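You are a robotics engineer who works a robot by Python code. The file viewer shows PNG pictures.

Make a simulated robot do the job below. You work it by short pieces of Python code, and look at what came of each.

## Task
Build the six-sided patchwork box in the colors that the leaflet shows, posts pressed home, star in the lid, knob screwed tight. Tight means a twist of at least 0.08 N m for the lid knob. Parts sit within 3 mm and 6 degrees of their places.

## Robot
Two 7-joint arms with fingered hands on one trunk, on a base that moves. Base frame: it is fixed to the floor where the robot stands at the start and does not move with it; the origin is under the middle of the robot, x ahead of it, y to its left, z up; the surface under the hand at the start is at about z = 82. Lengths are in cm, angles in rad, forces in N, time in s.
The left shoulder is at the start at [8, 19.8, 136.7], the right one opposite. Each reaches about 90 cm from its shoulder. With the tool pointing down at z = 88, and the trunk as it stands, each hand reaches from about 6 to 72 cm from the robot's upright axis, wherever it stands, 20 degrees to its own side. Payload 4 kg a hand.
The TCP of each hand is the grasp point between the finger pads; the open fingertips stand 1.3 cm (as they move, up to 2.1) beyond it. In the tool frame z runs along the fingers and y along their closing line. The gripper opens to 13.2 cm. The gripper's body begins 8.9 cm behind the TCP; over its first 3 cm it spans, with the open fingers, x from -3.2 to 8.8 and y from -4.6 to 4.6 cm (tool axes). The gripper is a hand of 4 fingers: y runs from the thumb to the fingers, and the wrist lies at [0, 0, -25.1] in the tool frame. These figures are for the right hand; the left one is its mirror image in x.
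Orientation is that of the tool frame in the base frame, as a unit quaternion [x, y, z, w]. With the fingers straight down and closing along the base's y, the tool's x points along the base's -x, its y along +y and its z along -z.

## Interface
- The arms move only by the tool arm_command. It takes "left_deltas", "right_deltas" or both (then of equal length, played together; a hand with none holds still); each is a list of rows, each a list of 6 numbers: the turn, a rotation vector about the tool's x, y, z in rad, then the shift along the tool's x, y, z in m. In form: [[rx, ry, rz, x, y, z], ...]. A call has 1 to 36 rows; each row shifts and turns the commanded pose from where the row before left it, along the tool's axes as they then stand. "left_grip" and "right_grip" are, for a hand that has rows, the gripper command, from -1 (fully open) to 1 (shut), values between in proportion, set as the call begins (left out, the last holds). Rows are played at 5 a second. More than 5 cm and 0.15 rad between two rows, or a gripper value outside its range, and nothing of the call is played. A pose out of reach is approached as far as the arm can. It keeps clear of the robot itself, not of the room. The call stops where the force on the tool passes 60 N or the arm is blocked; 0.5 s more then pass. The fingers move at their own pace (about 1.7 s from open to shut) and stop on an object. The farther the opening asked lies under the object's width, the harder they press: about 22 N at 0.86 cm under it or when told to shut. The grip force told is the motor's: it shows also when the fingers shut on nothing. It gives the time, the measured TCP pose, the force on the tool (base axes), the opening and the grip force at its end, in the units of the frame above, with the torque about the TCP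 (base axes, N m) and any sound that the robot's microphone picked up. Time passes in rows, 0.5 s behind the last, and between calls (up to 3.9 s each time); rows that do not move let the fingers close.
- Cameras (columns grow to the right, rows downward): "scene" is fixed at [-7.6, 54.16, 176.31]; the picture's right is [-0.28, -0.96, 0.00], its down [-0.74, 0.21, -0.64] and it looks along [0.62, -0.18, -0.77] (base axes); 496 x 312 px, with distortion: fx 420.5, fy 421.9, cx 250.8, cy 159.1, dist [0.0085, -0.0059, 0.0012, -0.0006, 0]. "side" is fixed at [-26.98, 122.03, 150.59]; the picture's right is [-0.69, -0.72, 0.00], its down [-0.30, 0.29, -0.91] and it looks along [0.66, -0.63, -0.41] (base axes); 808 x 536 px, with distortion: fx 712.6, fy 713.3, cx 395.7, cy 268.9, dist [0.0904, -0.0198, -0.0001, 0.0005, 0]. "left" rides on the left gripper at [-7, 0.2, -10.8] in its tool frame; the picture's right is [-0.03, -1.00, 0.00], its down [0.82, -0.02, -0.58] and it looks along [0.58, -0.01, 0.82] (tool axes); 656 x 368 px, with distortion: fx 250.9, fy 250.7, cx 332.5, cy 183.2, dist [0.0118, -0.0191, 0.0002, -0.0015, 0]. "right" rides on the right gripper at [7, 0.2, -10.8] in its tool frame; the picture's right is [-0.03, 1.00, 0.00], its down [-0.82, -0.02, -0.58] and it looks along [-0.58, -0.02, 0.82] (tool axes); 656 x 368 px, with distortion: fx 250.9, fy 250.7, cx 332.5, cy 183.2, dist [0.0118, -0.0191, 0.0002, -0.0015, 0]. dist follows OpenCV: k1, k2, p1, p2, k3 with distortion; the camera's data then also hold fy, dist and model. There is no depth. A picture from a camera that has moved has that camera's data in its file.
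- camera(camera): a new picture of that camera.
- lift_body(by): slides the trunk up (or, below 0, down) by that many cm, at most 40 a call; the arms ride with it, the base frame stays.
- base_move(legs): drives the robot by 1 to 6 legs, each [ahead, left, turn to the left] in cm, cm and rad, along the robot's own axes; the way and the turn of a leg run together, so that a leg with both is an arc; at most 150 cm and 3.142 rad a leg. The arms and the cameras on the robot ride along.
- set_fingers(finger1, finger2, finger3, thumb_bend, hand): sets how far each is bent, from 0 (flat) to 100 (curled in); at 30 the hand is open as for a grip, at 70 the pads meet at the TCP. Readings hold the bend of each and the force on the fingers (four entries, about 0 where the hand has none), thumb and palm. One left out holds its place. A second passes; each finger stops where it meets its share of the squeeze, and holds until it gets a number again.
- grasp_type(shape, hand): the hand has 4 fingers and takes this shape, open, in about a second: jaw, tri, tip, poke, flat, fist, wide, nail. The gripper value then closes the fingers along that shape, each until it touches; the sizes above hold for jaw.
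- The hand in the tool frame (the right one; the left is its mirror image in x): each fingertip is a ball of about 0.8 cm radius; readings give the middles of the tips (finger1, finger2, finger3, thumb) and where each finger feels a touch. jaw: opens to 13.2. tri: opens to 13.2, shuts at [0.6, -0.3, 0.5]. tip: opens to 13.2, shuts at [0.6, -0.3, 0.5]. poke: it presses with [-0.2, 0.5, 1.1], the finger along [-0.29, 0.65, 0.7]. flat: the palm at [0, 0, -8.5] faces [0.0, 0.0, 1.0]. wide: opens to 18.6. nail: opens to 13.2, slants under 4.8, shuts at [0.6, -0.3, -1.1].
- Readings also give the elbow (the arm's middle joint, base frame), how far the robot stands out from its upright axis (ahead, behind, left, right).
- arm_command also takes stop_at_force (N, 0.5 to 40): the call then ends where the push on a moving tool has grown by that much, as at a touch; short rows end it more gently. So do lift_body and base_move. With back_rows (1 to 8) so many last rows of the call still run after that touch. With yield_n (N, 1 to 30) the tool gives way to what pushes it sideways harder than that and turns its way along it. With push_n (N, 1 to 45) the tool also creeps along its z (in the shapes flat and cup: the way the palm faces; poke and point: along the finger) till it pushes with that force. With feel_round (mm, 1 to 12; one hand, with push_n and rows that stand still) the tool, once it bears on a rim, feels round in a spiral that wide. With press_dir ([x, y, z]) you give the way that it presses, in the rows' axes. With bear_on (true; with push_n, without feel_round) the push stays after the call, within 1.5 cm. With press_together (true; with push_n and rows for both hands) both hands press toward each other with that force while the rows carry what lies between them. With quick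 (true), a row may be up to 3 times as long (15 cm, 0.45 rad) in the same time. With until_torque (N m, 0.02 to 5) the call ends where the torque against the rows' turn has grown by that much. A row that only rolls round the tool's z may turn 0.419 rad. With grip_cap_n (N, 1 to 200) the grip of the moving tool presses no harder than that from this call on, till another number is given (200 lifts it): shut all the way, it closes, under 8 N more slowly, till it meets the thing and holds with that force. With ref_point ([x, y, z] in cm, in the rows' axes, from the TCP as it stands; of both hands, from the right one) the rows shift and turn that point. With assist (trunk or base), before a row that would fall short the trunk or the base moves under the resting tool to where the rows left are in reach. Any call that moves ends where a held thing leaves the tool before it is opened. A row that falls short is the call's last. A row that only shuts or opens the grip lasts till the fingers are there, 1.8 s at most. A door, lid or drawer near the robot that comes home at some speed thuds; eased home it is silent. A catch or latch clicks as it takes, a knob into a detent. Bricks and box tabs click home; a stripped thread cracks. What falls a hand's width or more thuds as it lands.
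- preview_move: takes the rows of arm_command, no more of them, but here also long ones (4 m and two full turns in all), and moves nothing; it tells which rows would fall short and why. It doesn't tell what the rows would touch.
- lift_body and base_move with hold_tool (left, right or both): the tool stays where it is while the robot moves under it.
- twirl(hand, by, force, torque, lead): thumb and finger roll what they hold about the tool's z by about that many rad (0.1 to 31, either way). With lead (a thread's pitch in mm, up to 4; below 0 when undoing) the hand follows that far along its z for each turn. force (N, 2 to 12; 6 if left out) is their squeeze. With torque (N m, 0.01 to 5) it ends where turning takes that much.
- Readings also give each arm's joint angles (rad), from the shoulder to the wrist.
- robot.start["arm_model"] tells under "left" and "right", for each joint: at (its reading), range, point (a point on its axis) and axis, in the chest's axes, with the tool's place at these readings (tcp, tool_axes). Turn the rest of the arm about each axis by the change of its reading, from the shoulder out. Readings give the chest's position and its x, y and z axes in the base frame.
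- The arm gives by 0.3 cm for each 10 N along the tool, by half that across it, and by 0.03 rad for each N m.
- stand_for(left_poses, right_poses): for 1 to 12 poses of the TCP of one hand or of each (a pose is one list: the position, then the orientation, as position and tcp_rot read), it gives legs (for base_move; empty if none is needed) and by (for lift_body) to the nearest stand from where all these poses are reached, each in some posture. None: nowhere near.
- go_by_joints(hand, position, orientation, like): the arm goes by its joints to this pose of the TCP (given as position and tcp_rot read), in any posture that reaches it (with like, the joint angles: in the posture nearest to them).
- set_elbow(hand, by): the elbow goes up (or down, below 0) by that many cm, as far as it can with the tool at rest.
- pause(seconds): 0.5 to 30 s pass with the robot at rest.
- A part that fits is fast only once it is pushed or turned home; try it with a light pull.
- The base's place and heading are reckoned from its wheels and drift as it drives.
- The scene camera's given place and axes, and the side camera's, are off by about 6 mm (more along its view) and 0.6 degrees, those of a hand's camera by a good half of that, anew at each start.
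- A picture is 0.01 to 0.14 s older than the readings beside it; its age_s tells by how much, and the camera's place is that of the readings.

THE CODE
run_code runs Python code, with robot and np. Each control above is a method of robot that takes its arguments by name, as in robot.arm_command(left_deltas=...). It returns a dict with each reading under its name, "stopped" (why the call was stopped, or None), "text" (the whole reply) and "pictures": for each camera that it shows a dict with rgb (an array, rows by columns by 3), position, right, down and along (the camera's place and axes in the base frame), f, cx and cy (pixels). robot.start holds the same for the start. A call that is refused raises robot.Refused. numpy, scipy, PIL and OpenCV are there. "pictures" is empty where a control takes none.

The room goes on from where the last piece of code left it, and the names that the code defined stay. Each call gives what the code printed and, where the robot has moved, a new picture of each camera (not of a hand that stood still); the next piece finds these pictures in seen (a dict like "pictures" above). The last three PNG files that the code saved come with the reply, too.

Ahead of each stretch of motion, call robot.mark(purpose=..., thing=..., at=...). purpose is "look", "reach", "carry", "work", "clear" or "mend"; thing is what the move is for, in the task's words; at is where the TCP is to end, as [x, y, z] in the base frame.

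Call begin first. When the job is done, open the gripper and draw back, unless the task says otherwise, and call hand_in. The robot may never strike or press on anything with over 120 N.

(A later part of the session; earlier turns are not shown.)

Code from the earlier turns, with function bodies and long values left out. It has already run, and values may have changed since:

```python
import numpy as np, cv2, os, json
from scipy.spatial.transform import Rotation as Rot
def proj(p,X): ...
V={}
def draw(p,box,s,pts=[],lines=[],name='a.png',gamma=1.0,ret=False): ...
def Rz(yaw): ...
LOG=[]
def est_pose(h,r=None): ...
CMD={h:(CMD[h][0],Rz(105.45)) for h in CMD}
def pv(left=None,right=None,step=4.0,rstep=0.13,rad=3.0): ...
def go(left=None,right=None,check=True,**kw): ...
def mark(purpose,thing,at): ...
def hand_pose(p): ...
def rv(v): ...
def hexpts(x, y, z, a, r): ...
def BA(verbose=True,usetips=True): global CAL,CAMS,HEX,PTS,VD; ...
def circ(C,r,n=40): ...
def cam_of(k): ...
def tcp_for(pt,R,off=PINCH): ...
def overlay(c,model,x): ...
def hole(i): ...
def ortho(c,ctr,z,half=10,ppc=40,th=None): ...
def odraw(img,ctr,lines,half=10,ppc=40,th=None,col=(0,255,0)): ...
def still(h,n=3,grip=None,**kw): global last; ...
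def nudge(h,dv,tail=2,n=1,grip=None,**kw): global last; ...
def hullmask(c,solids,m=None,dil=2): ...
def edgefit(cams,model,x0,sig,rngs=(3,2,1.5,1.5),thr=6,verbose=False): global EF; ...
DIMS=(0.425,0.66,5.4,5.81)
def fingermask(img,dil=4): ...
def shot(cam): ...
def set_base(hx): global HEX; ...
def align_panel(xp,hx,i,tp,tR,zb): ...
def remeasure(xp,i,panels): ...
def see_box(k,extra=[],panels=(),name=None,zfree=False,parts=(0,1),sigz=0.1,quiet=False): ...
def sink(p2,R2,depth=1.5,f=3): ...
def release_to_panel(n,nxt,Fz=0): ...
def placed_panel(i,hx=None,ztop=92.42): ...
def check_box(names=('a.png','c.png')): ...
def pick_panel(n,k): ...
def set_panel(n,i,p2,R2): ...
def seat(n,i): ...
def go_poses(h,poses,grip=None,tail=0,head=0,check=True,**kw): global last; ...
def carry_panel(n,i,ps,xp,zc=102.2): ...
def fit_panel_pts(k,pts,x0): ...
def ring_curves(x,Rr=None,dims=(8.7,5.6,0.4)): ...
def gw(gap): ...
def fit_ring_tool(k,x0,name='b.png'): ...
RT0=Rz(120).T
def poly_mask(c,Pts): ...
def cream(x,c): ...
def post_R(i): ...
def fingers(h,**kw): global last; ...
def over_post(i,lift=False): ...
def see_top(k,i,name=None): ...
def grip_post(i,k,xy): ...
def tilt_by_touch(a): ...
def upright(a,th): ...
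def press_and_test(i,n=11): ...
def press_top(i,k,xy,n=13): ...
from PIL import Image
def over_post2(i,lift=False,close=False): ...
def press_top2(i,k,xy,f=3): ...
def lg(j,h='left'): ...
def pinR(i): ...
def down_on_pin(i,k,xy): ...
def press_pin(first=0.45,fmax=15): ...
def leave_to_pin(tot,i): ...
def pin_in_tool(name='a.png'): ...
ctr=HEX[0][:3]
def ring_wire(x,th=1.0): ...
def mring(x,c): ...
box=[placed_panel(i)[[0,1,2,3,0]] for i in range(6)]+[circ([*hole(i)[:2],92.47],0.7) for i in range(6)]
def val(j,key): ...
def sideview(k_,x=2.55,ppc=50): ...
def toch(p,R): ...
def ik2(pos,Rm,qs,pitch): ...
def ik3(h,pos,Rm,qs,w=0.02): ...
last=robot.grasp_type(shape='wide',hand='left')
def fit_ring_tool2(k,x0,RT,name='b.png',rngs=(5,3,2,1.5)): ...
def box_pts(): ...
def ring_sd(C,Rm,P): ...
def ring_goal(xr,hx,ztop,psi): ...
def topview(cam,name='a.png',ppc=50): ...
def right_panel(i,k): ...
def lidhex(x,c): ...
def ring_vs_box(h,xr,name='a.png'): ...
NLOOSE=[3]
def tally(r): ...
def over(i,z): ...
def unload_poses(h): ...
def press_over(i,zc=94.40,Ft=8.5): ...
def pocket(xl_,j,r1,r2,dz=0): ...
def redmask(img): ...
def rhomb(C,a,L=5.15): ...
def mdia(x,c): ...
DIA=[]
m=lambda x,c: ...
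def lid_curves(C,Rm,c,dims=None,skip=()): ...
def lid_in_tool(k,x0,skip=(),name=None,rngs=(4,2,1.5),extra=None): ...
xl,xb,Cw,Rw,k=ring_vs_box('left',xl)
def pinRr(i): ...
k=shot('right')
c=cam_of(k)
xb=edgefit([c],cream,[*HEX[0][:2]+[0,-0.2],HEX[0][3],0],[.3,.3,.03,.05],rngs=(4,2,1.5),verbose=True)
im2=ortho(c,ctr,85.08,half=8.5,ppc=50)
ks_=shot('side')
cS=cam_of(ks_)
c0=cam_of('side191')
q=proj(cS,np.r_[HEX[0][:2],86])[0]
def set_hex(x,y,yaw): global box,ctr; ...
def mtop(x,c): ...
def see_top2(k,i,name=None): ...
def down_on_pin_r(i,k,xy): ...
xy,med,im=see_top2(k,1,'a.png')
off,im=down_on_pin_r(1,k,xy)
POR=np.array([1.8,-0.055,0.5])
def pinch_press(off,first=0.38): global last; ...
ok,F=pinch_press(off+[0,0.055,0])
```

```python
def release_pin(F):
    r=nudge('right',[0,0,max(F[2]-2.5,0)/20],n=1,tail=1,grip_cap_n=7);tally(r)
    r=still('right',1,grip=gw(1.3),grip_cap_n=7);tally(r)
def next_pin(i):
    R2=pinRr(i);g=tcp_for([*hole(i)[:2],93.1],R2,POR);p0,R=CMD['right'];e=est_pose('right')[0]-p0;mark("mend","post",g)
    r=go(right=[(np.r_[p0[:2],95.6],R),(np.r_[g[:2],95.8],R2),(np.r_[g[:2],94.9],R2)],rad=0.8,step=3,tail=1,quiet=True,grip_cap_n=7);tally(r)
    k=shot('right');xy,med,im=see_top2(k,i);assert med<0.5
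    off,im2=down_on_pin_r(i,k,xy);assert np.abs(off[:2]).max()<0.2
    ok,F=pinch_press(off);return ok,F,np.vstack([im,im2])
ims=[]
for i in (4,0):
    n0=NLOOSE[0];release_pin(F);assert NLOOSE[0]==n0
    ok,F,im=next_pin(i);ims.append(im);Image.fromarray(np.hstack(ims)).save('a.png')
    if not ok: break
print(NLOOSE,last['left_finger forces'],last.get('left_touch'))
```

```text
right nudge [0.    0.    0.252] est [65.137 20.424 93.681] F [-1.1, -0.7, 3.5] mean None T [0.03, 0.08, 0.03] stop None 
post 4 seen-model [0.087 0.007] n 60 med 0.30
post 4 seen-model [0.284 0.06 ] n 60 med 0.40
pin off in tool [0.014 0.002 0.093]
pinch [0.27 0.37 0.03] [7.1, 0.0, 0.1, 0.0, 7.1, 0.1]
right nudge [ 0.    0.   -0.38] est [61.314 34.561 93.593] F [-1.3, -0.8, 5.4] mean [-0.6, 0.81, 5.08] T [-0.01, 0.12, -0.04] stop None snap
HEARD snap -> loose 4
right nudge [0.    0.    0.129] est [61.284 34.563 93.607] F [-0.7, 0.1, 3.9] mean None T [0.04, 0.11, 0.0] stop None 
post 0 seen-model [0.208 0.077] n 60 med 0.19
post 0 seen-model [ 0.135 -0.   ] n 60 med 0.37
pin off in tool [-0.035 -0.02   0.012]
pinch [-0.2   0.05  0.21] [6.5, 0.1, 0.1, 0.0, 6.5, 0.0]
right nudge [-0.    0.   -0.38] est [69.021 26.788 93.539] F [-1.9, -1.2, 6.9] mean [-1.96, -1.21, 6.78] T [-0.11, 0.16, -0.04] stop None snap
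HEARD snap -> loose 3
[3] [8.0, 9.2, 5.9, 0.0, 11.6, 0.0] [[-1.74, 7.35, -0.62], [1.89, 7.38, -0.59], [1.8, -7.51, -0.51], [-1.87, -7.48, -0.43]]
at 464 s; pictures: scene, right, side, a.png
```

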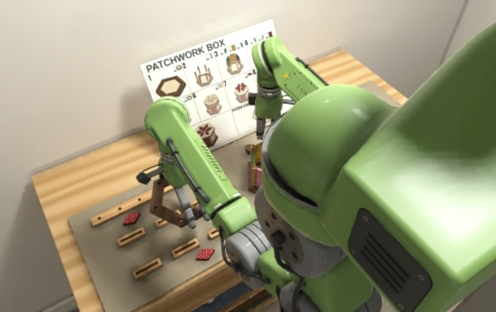

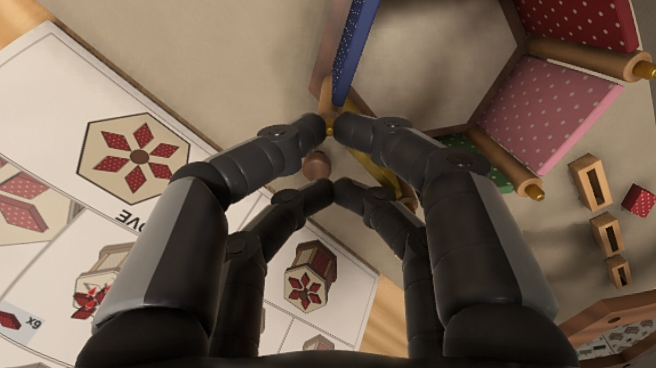

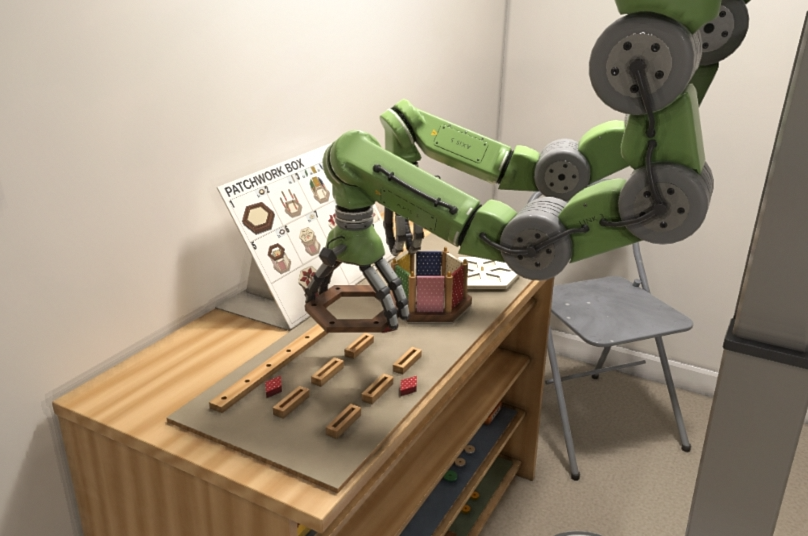

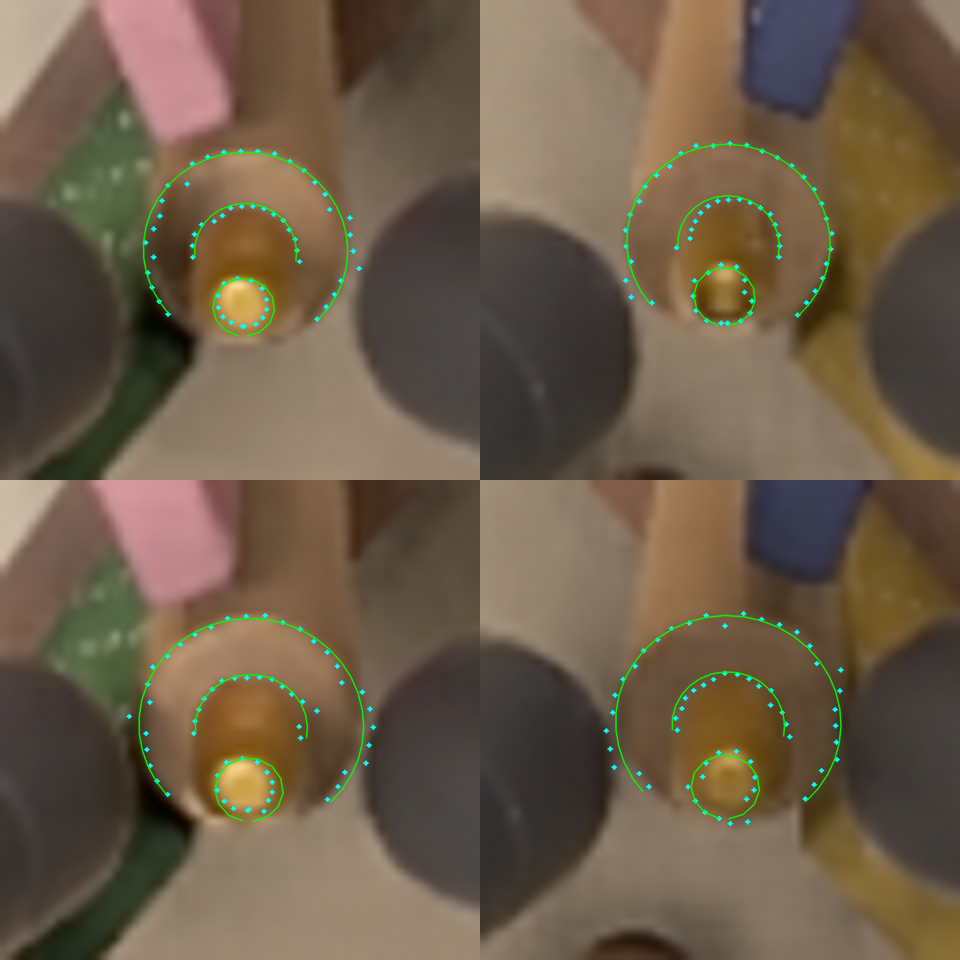

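```python
def release_pin(F):
    r=nudge('right',[*(0.012*F[:2]),max(F[2]-2.5,0)/20],n=1,tail=1,grip_cap_n=7);tally(r)
    r=still('right',1,grip=gw(1.3),grip_cap_n=7);tally(r)
ims=[]
for i in (3,5,2):
    n0=NLOOSE[0];release_pin(F);assert NLOOSE[0]==n0
    ok,F,im=next_pin(i);ims.append(im);Image.fromarray(np.hstack(ims)).save('a.png')
    if not ok: break
print(NLOOSE,last['left_finger forces'],last.get('left_touch'))
```

```text
right nudge [-0.024 -0.015  0.214] est [69.026 26.805 93.551] F [-1.0, -2.3, 3.8] mean None T [-0.09, 0.11, -0.02] stop None 
post 3 seen-model [0.19  0.029] n 59 med 0.29
post 3 seen-model [-0.004  0.161] n 59 med 0.26
pin off in tool [-0.01   0.022  0.116]
pinch [ 0.07 -0.1   0.4 ] [7.6, 0.0, 0.1, 0.1, 7.5, 0.1]
right nudge [ 0.   -0.   -0.38] est [54.781 30.679 93.629] F [0.5, 0.2, 6.2] mean [-0.87, -0.93, 7.79] T [-0.09, 0.05, -0.01] stop None snap
HEARD snap -> loose 2
right nudge [-0.01  -0.011  0.265] est [54.779 30.662 93.656] F [0.1, 0.5, 2.9] mean None T [-0.05, 0.02, 0.01] stop None 
post 5 seen-model [0.113 0.138] n 60 med 0.33
post 5 seen-model [0.139 0.126] n 60 med 0.38
pin off in tool [ 0.041  0.044 -0.057]
pinch [-0.02  0.23  0.93] [8.4, 0.1, 0.1, 0.1, 8.4, 0.0]
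right nudge [-0.    0.   -0.38] est [65.385 33.51  93.653] F [-1.0, 0.8, 7.1] mean [-0.96, 0.33, 6.29] T [-0.13, -0.07, -0.05] stop None snap
HEARD snap -> loose 1
right nudge [-0.012  0.004  0.19 ] est [65.38  33.502 93.661] F [-0.4, 0.0, 4.4] mean None T [-0.12, -0.05, 0.01] stop None 
post 2 seen-model [0.02  0.097] n 60 med 0.36
post 2 seen-model [0.073 0.205] n 60 med 0.36
pin off in tool [-0.015 -0.067  0.021]
pinch [-0.07  0.25 -0.19] [6.7, 0.0, 0.0, 0.0, 6.5, 0.1]
right nudge [-0.    0.   -0.38] est [55.065 23.089 93.618] F [-1.2, -1.2, 5.9] mean [-0.05, -0.56, 5.45] T [-0.11, -0.06, -0.01] stop None snap
HEARD snap -> loose 0
[0] [8.2, 9.5, 5.8, 0.0, 12.0, 0.0] [[-1.82, 7.41, -0.6], [1.78, 7.45, -0.64], [1.77, -7.47, -0.48], [-1.96, -7.5, -0.48]]
at 489 s; pictures: scene, right, side, a.png
```

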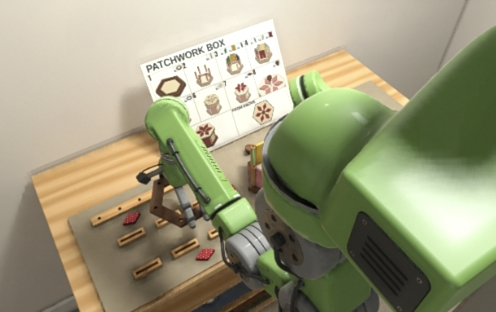

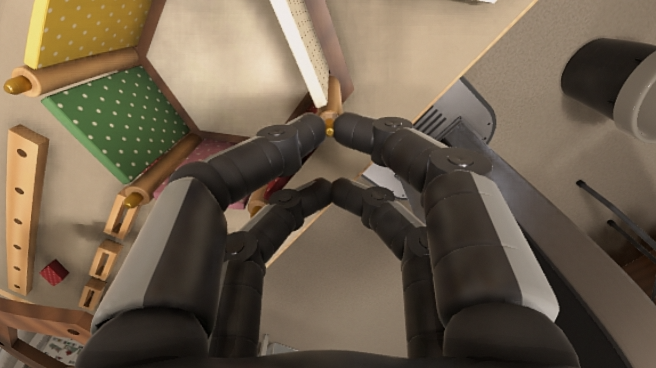

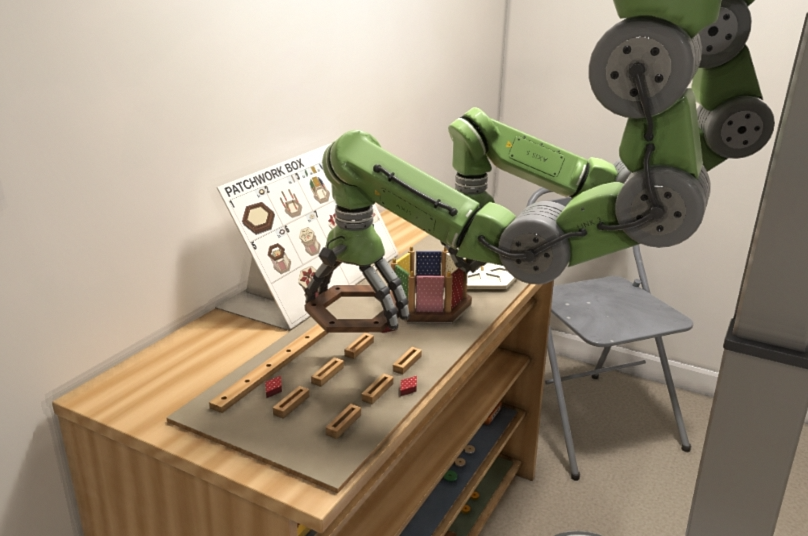

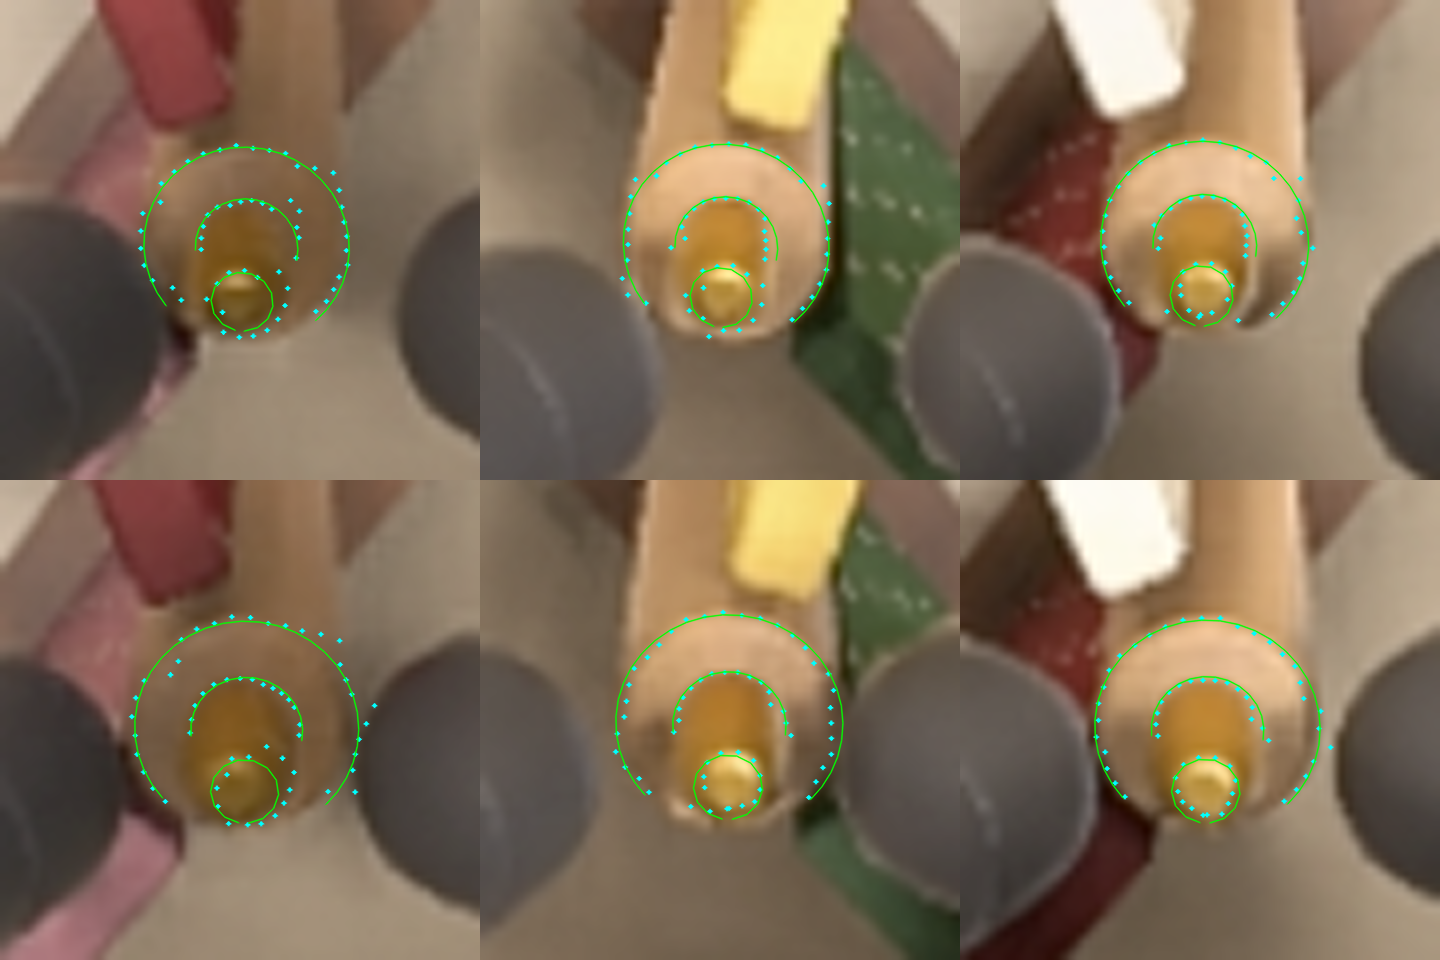

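```python
release_pin(F);assert NLOOSE[0]==0
set_hex(61.48,26.96,np.radians(15.2))
def handR(psi,sx,pitch):
    R=Rz(psi)@rv([0,np.radians(pitch),0])
    return R if R[2,0]*sx<=0 else Rz(psi)@rv([0,-np.radians(pitch),0])
p,R=CMD['right'];mark("clear","post",p+[0,0,2.5])
r=go(right=[(np.r_[p[:2],96.2],R)],step=2,quiet=True,grip_cap_n=7);tally(r)
k=topview('right','b.png')
kl=shot('left');xl=fit_ring_tool2(kl,xl,RT0,name=None)
gp,gR=ring_goal(xl,HEX[0],95.3,195)
d=DIA[0];Rd=handR(np.degrees(d[3])+60+180,1.8,4);gd=tcp_for([*d[:2],87.5],Rd,POR)
WR=[(np.r_[58,8,96.2],Rz(250)),(gd,Rd)];WL=[(np.r_[gp[:2],95.8],gR),(gp,gR)]
print(pv(WL,WR,2.6,0.13,1.0))
```

```text
right nudge [-0.001 -0.007  0.148] est [55.062 23.09  93.628] F [0.2, -0.1, 3.9] mean None T [-0.05, -0.05, -0.05] stop None 
[-7.455 -2.282 96.344]
ring in tool [-0.029 -0.052 -0.686] [-0.376  0.136 -0.169] n 269 med 0.27
(13, 'every row is in reach\nleft fingertips at the last pose, as now bent (base frame): [[52.9, 26.3, 94.3], [53.9, 22.9, 94.3], [69.5, 27.1, 94.5], [68.5, 30.6, 94.4]]\nright fingertips at the last pose, as now bent (base frame): [[62.2, -5.8, 87.7], [58.6, -5.2, 87.9], [59.1, -2.4, 88.0], [62.7, -3.0, 87.7]]')
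at 493 s; pictures: scene, right, side, b.png
```

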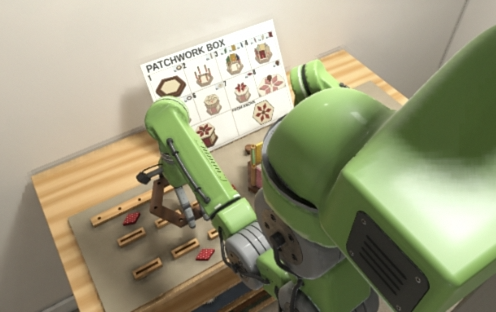

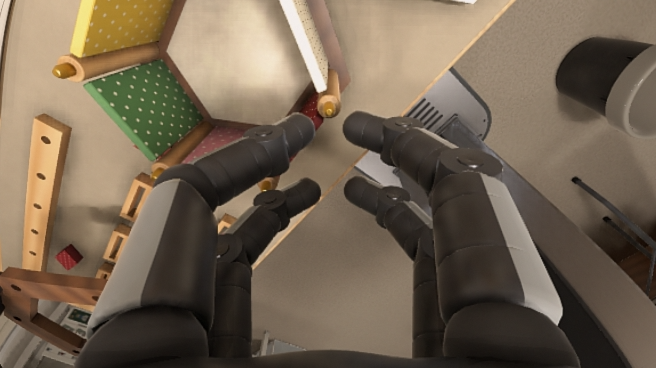

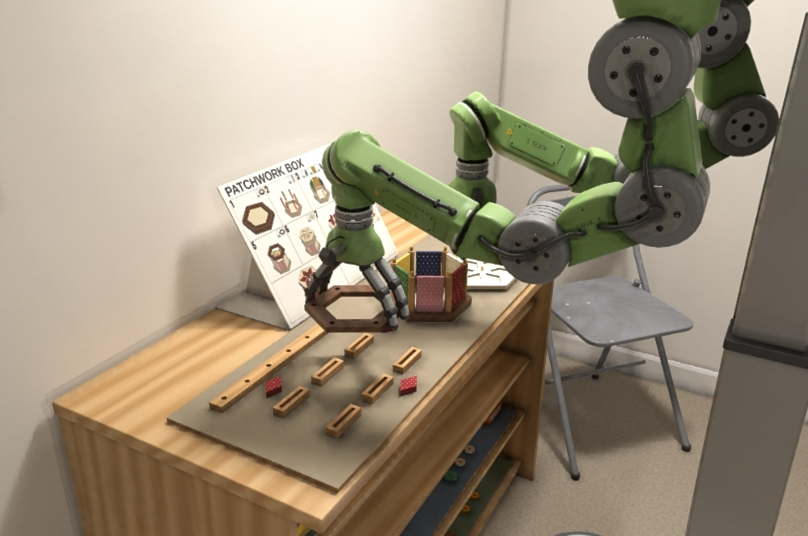

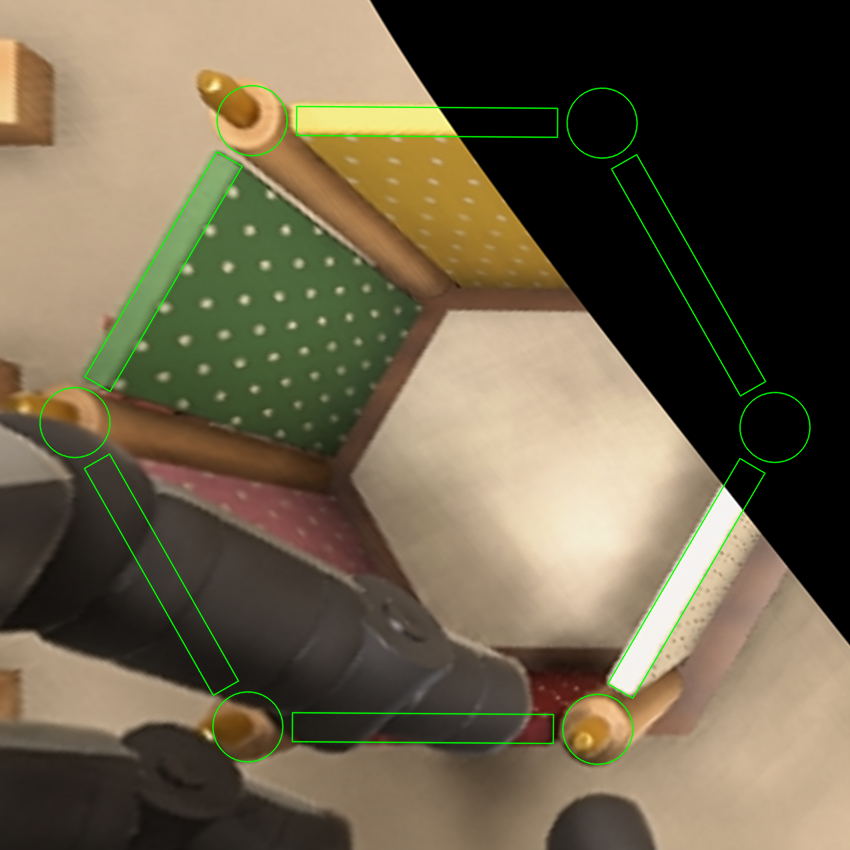

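```python
mark("carry","ring",gp-[0,0,1.2])
r=go(left=WL,right=WR,rgrip=gw(3.9),step=2.6,rad=1.0,tail=3,grip_cap_n=10);tally(r)
xl,xb,Cw,Rw,k=ring_vs_box('left',xl)
rk=[k_ for k_ in V if k_[0]=='R' and k_[1:].isdigit() and hand_pose(V[k_])[0][2]>94.5][-6:-1];ims=[]
for k_ in rk[:4]:
    im=ortho(cam_of(k_),ctr,92.45,half=8.5,ppc=30);odraw(im,ctr,box,half=8.5,ppc=30);ims.append(im)
Image.fromarray(np.vstack([np.hstack(ims[:2]),np.hstack(ims[2:])])).save('b.png')
```

```text
left rows 13 cmd [61.441 26.921 94.614] est-cmd [-0.124 -0.192 -0.09 ] yaw 195.34 tilt [ 0.412 -0.18 ]
right rows 13 cmd [60.574 -4.055 88.124] est-cmd [ 0.088 -0.096  0.222] yaw 259.96 tilt [-3.58   0.635]
t=496.8 stopped=None
 left pos [61.35, 26.74, 94.49] F [-1.1, 0.0, -0.4] T [-0.01, 0.01, -0.03] gap 14.89 gf 10.2 ff [8.0, 9.1, 5.4, 0.0, 11.9, 0.1]
 right pos [60.81, -4.08, 88.34] F [-0.9, 0.7, 0.7] T [0.0, -0.02, 0.01] gap 3.81 gf 0.1 ff [0.0, 0.1, 0.0, 0.0, 0.1, 0.0]
  left_mean force: [-0.16, 0.23, -0.67]
  left_touch: [[-1.86, 7.34, -0.59], [1.73, 7.42, -0.61], [1.82, -7.52, -0.57], [-1.95, -7.46, -0.5]]
  right_mean force: [-0.08, 0.08, -0.11]
  left joints allow a turn about the tool's z of: [2.793, -3.665]
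  right joints allow a turn about the tool's z of: [5.76, -0.698]
ring in tool [-0.033 -0.049 -0.676] [-0.319  0.016 -0.187] n 266 med 0.26
fit [61.543 26.992  0.264  0.081] n 79 med res px 0.05
ring [61.351 26.777 95.2  ] base-ring [0.192 0.216] model-ring [0.129 0.183] yaw base 15.12 ring 15.53 tilt [-0.108  0.281]
at 497 s; pictures: scene, right, left, side, a.png, b.png
```

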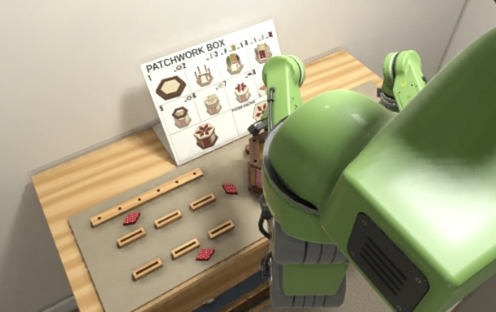

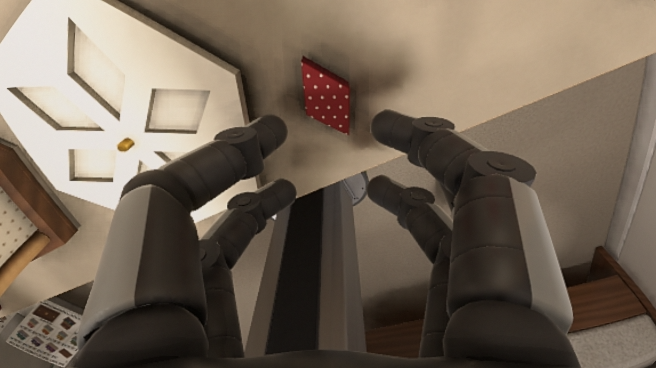

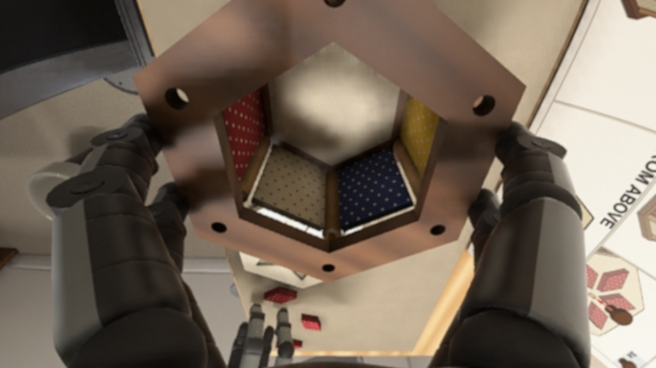

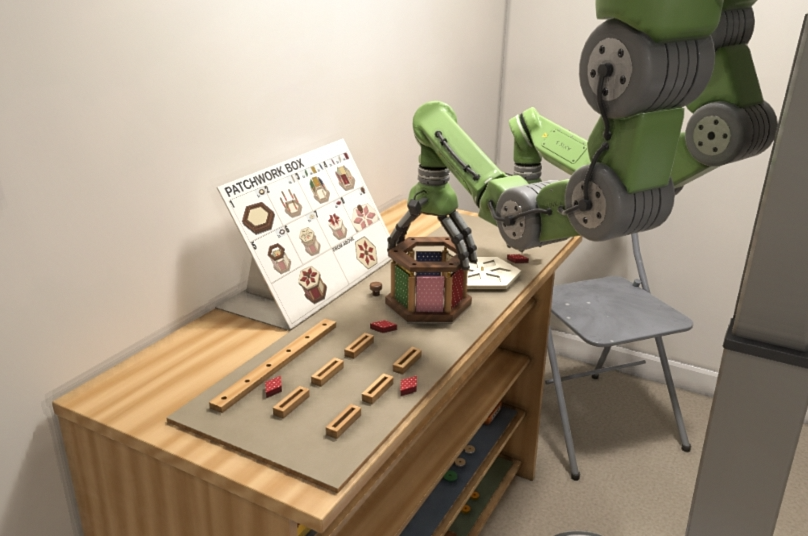

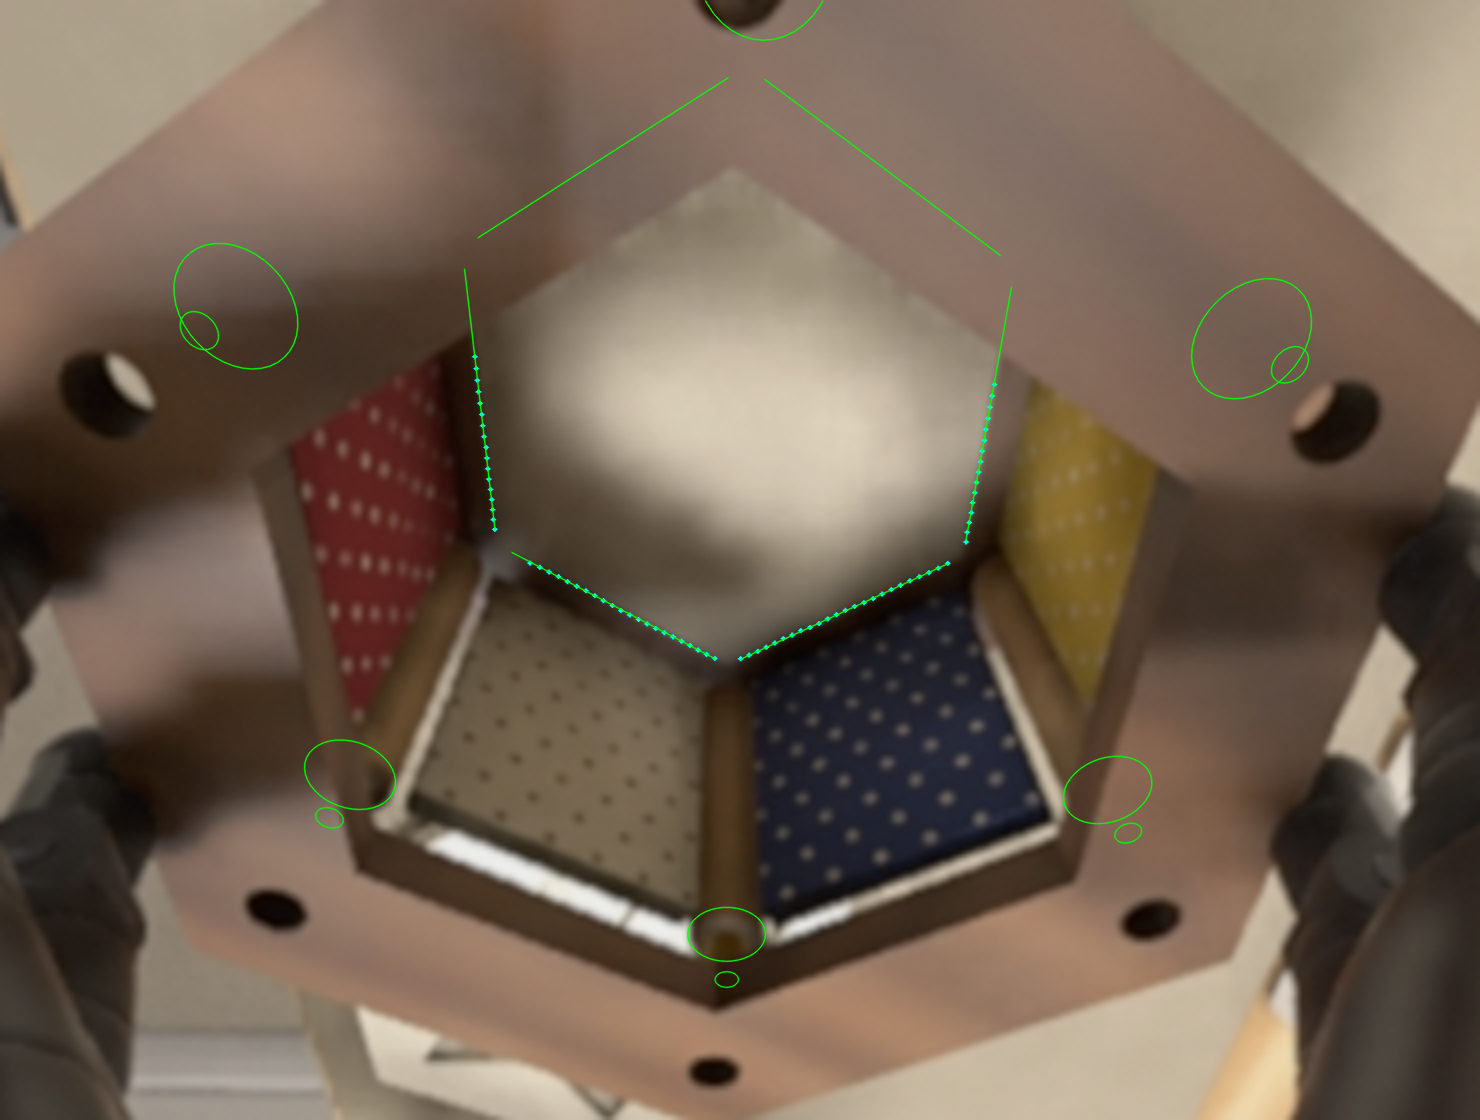

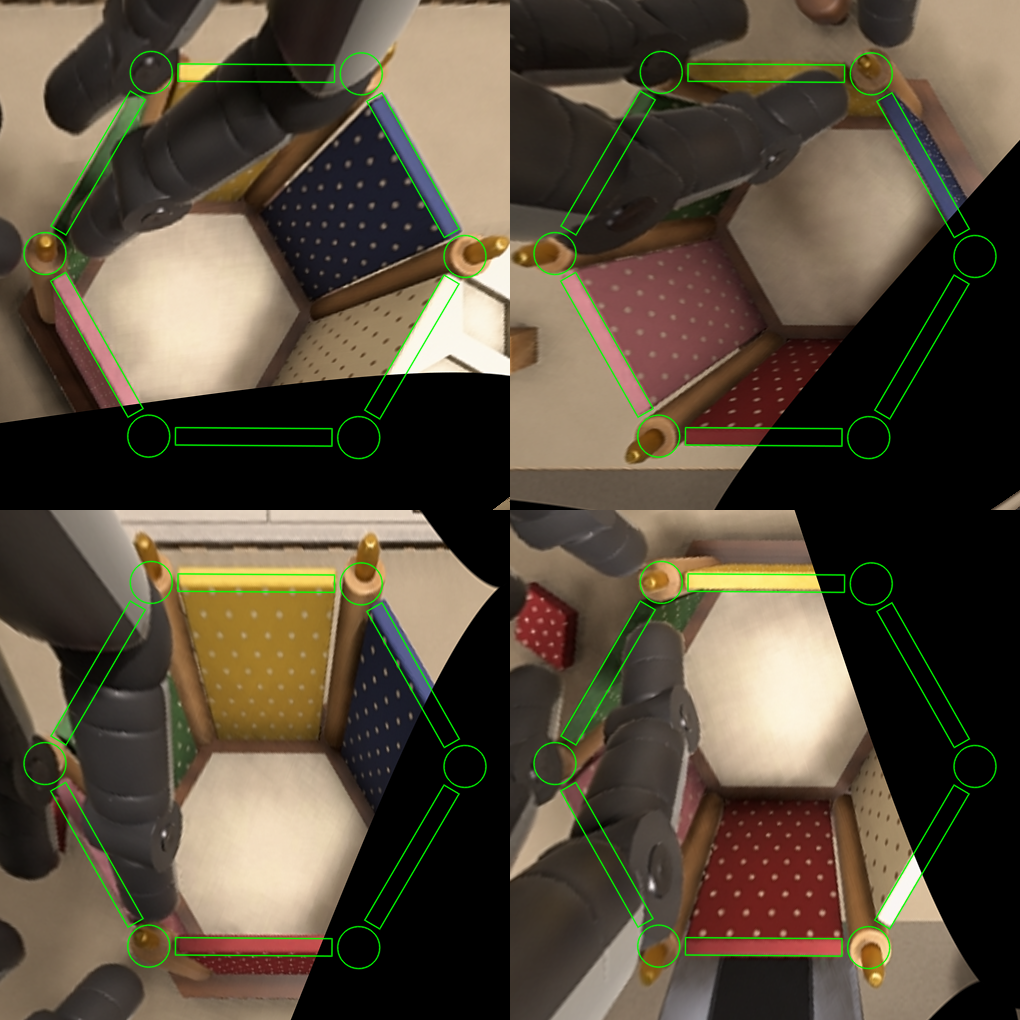

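```python
def ring_step(ztop,gain=1.0,bias=(0,-0.03)):
    global xl,xb,Cw,Rw,k
    p,R=CMD['left'];tp,tR=hand_pose(V[k])
    ry=np.arctan2(Rw[1,0],Rw[0,0]);yb=xb[2]+np.radians(0.15)
    Rwant=rv([0,0,yb+np.pi/3*np.round((ry-yb)/(np.pi/3))])
    w=Rot.from_matrix(Rwant@Rw.T).as_rotvec()*[0.5,0.5,0.9]*gain;Q=rv(w)
    arm=Cw-tp;d=(xb[:2]-Cw[:2]-bias)*gain;p2=p+arm-Q@arm+np.r_[d,0];R2=Q@R;dz=ztop-Cw[2]
    r=go(left=[(p2+[0,0,min(0,dz*0.2)],R2),(p2+[0,0,dz],R2)],step=0.25,rad=0.02,ease=False,tail=3,quiet=True,grip_cap_n=10);lg(len(LOG)-1);tally(r)
    xl,xb,Cw,Rw,k=ring_vs_box('left',xl)
ring_step(94.7)
```

```text
268 time_s: 498.1 | position: [61.55, 26.92, 93.97] | contact_force: [-0.5, 0.2, 0.5] | mean force: [0.35, 0.16, -0.63] | torque: [-0.01, 0.03, 0.02] | bend: [24.0, 24.0, 24.0, 21.0] | finger forces: [8.1, 9.2, 5.5, 0.1, 11.9, 0.0] | touch: [[-1.84, 7.39, -0.52], [1.78, 7.34, -0.53], [1.82, -7.47, -0.55], [-1.93, -7.54, -0.5]]
ring in tool [-0.033 -0.051 -0.675] [-0.336 -0.013 -0.173] n 267 med 0.25
fit [61.553 26.976  0.262  0.032] n 84 med res px 0.06
ring [61.551 27.044 94.641] base-ring [ 0.003 -0.068] model-ring [-0.071 -0.084] yaw base 14.99 ring 14.97 tilt [0.012 0.18 ]
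at 498 s; pictures: scene, left, side, a.png
```

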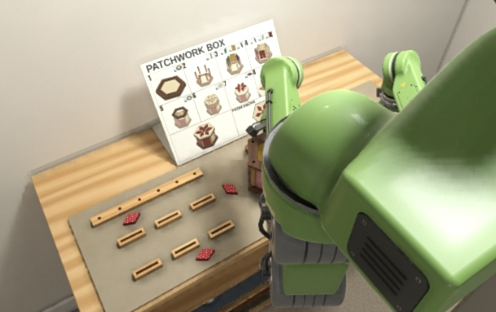

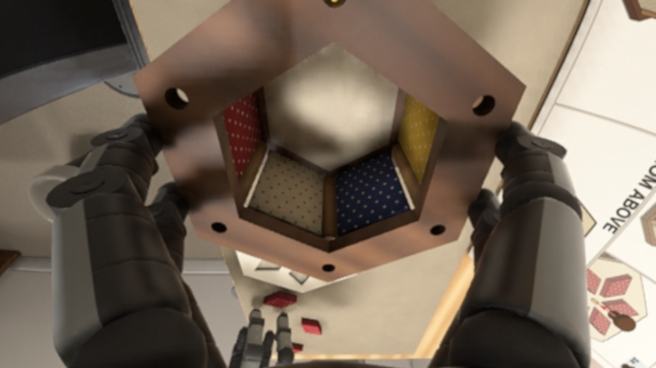

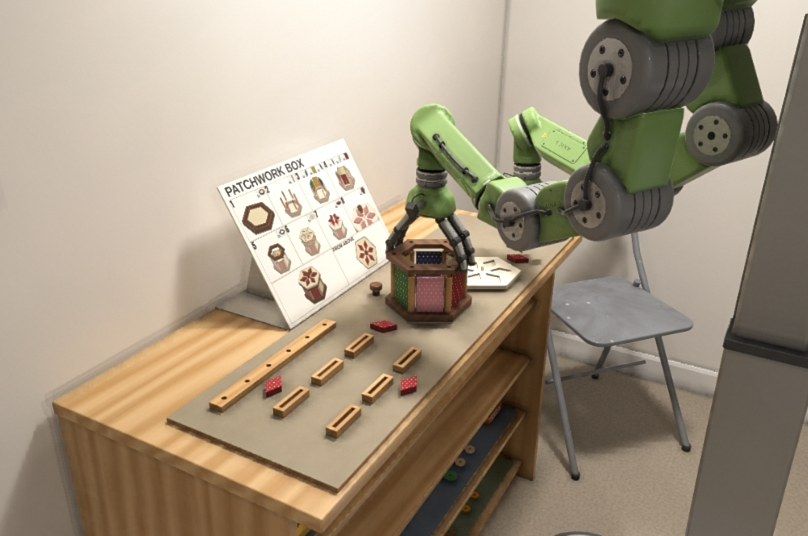

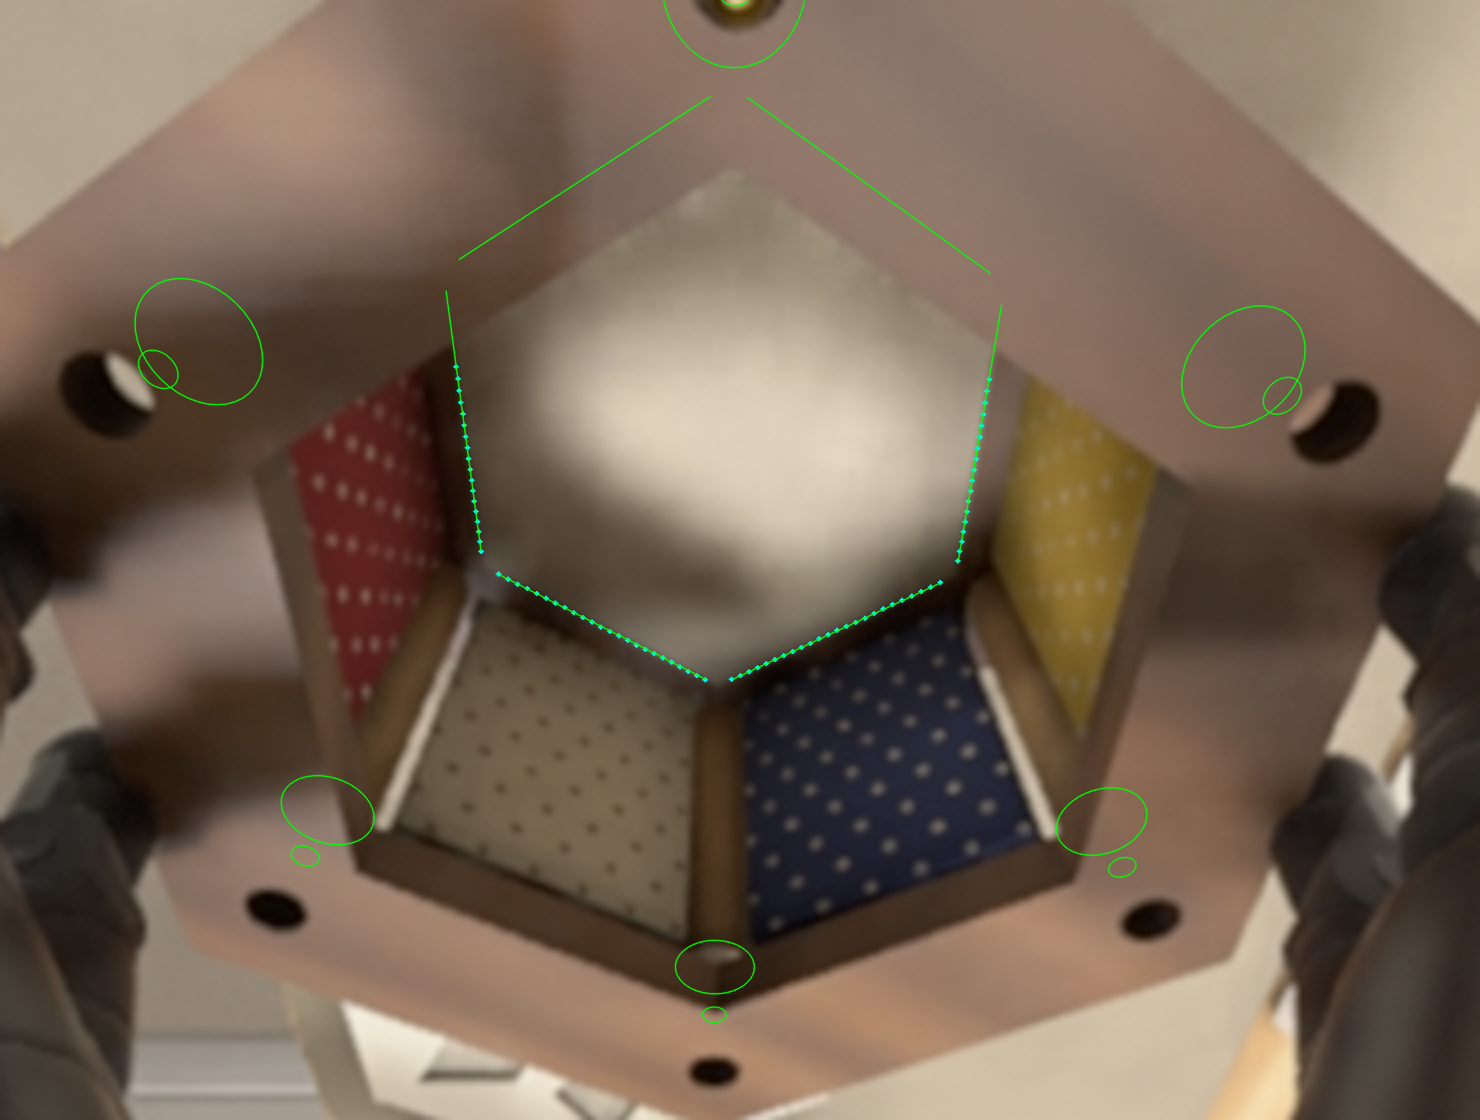

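```python
ring_step(94.22,gain=0.8,bias=(0,-0.01))
```

```text
269 time_s: 499.2 | position: [61.36, 26.91, 93.54] | contact_force: [0.9, 0.0, -0.5] | mean force: [0.06, 0.0, -0.77] | torque: [0.01, 0.0, 0.02] | bend: [24.0, 24.0, 24.0, 21.0] | finger forces: [8.2, 9.1, 5.5, 0.1, 11.8, 0.0] | touch: [[-1.79, 7.38, -0.49], [1.88, 7.44, -0.6], [1.83, -7.49, -0.52], [-1.83, -7.45, -0.52]]
ring in tool [-0.032 -0.05  -0.675] [-0.311 -0.    -0.204] n 265 med 0.24
fit [61.504 27.002  0.263  0.038] n 84 med res px 0.06
ring [61.468 26.962 94.21 ] base-ring [0.037 0.04 ] model-ring [ 0.012 -0.002] yaw base 15.09 ring 15.02 tilt [0.015 0.188]
at 499 s; pictures: scene, left, side, a.png
```

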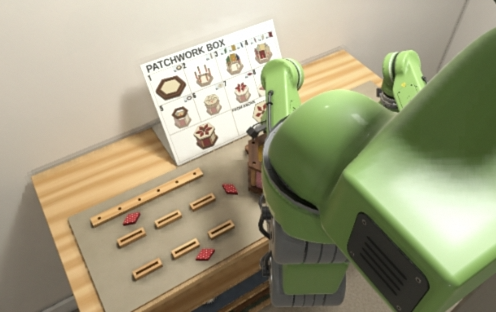

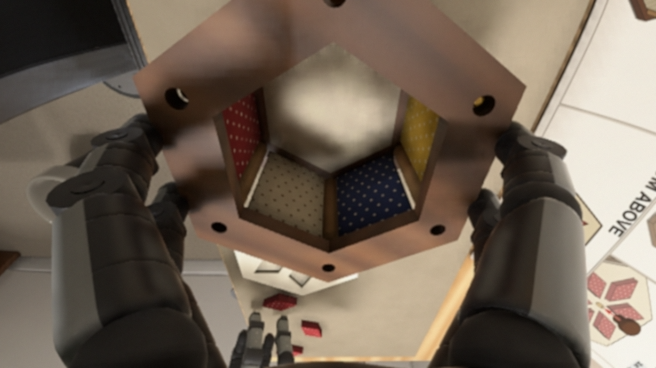

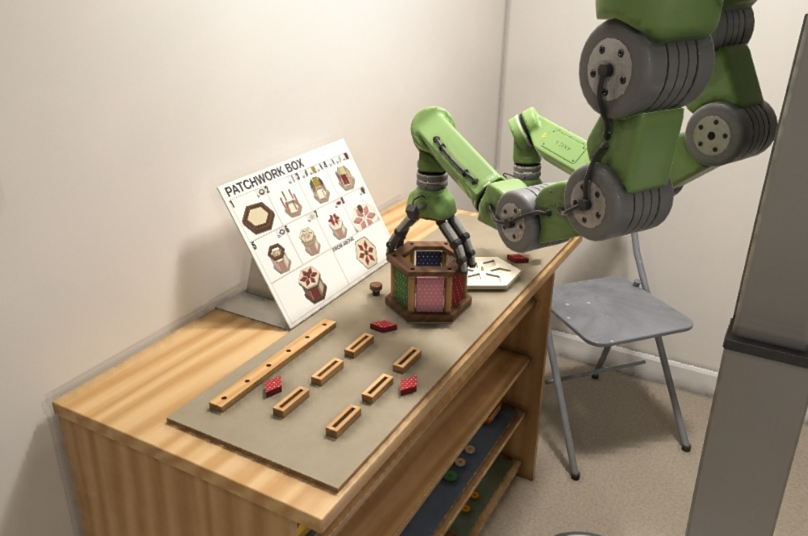

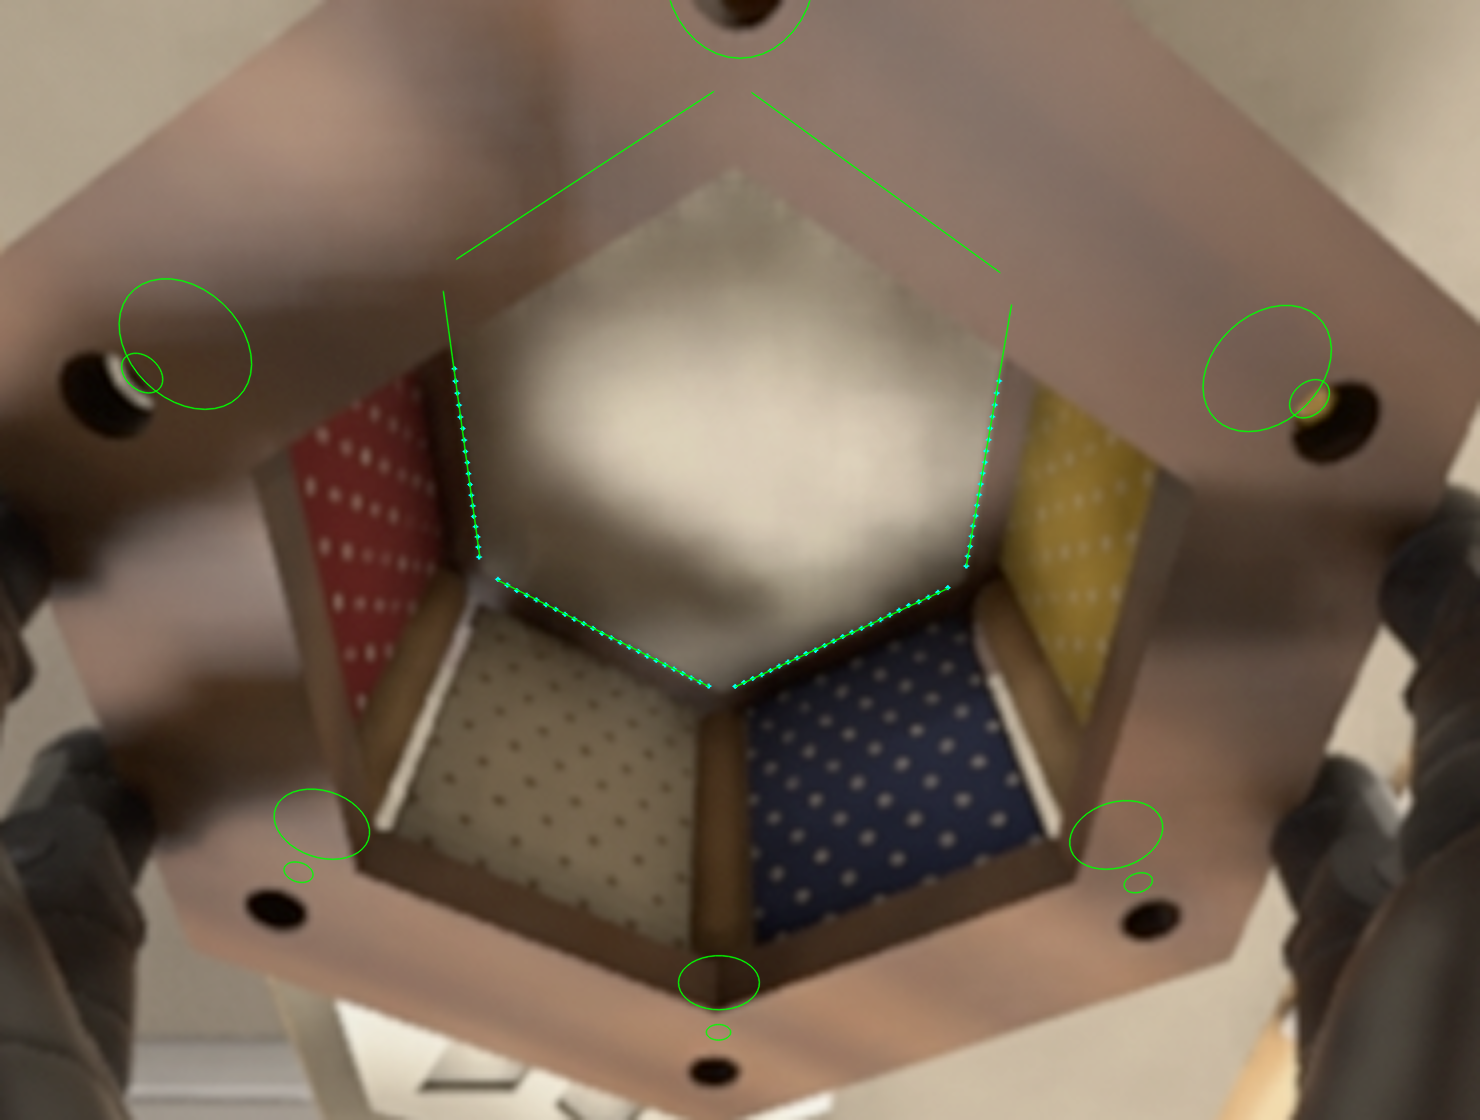

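```python
xl,xb,Cw,Rw,k=ring_vs_box('left',xl)
print(NLOOSE)
```

```text
ring in tool [-0.032 -0.051 -0.675] [-0.321  0.003 -0.197] n 265 med 0.25
fit [61.505 27.002  0.263  0.039] n 84 med res px 0.07
ring [61.469 26.963 94.21 ] base-ring [0.036 0.039] model-ring [ 0.011 -0.003] yaw base 15.07 ring 15.01 tilt [0.023 0.193]
[0]
at 499 s; pictures: a.png
```

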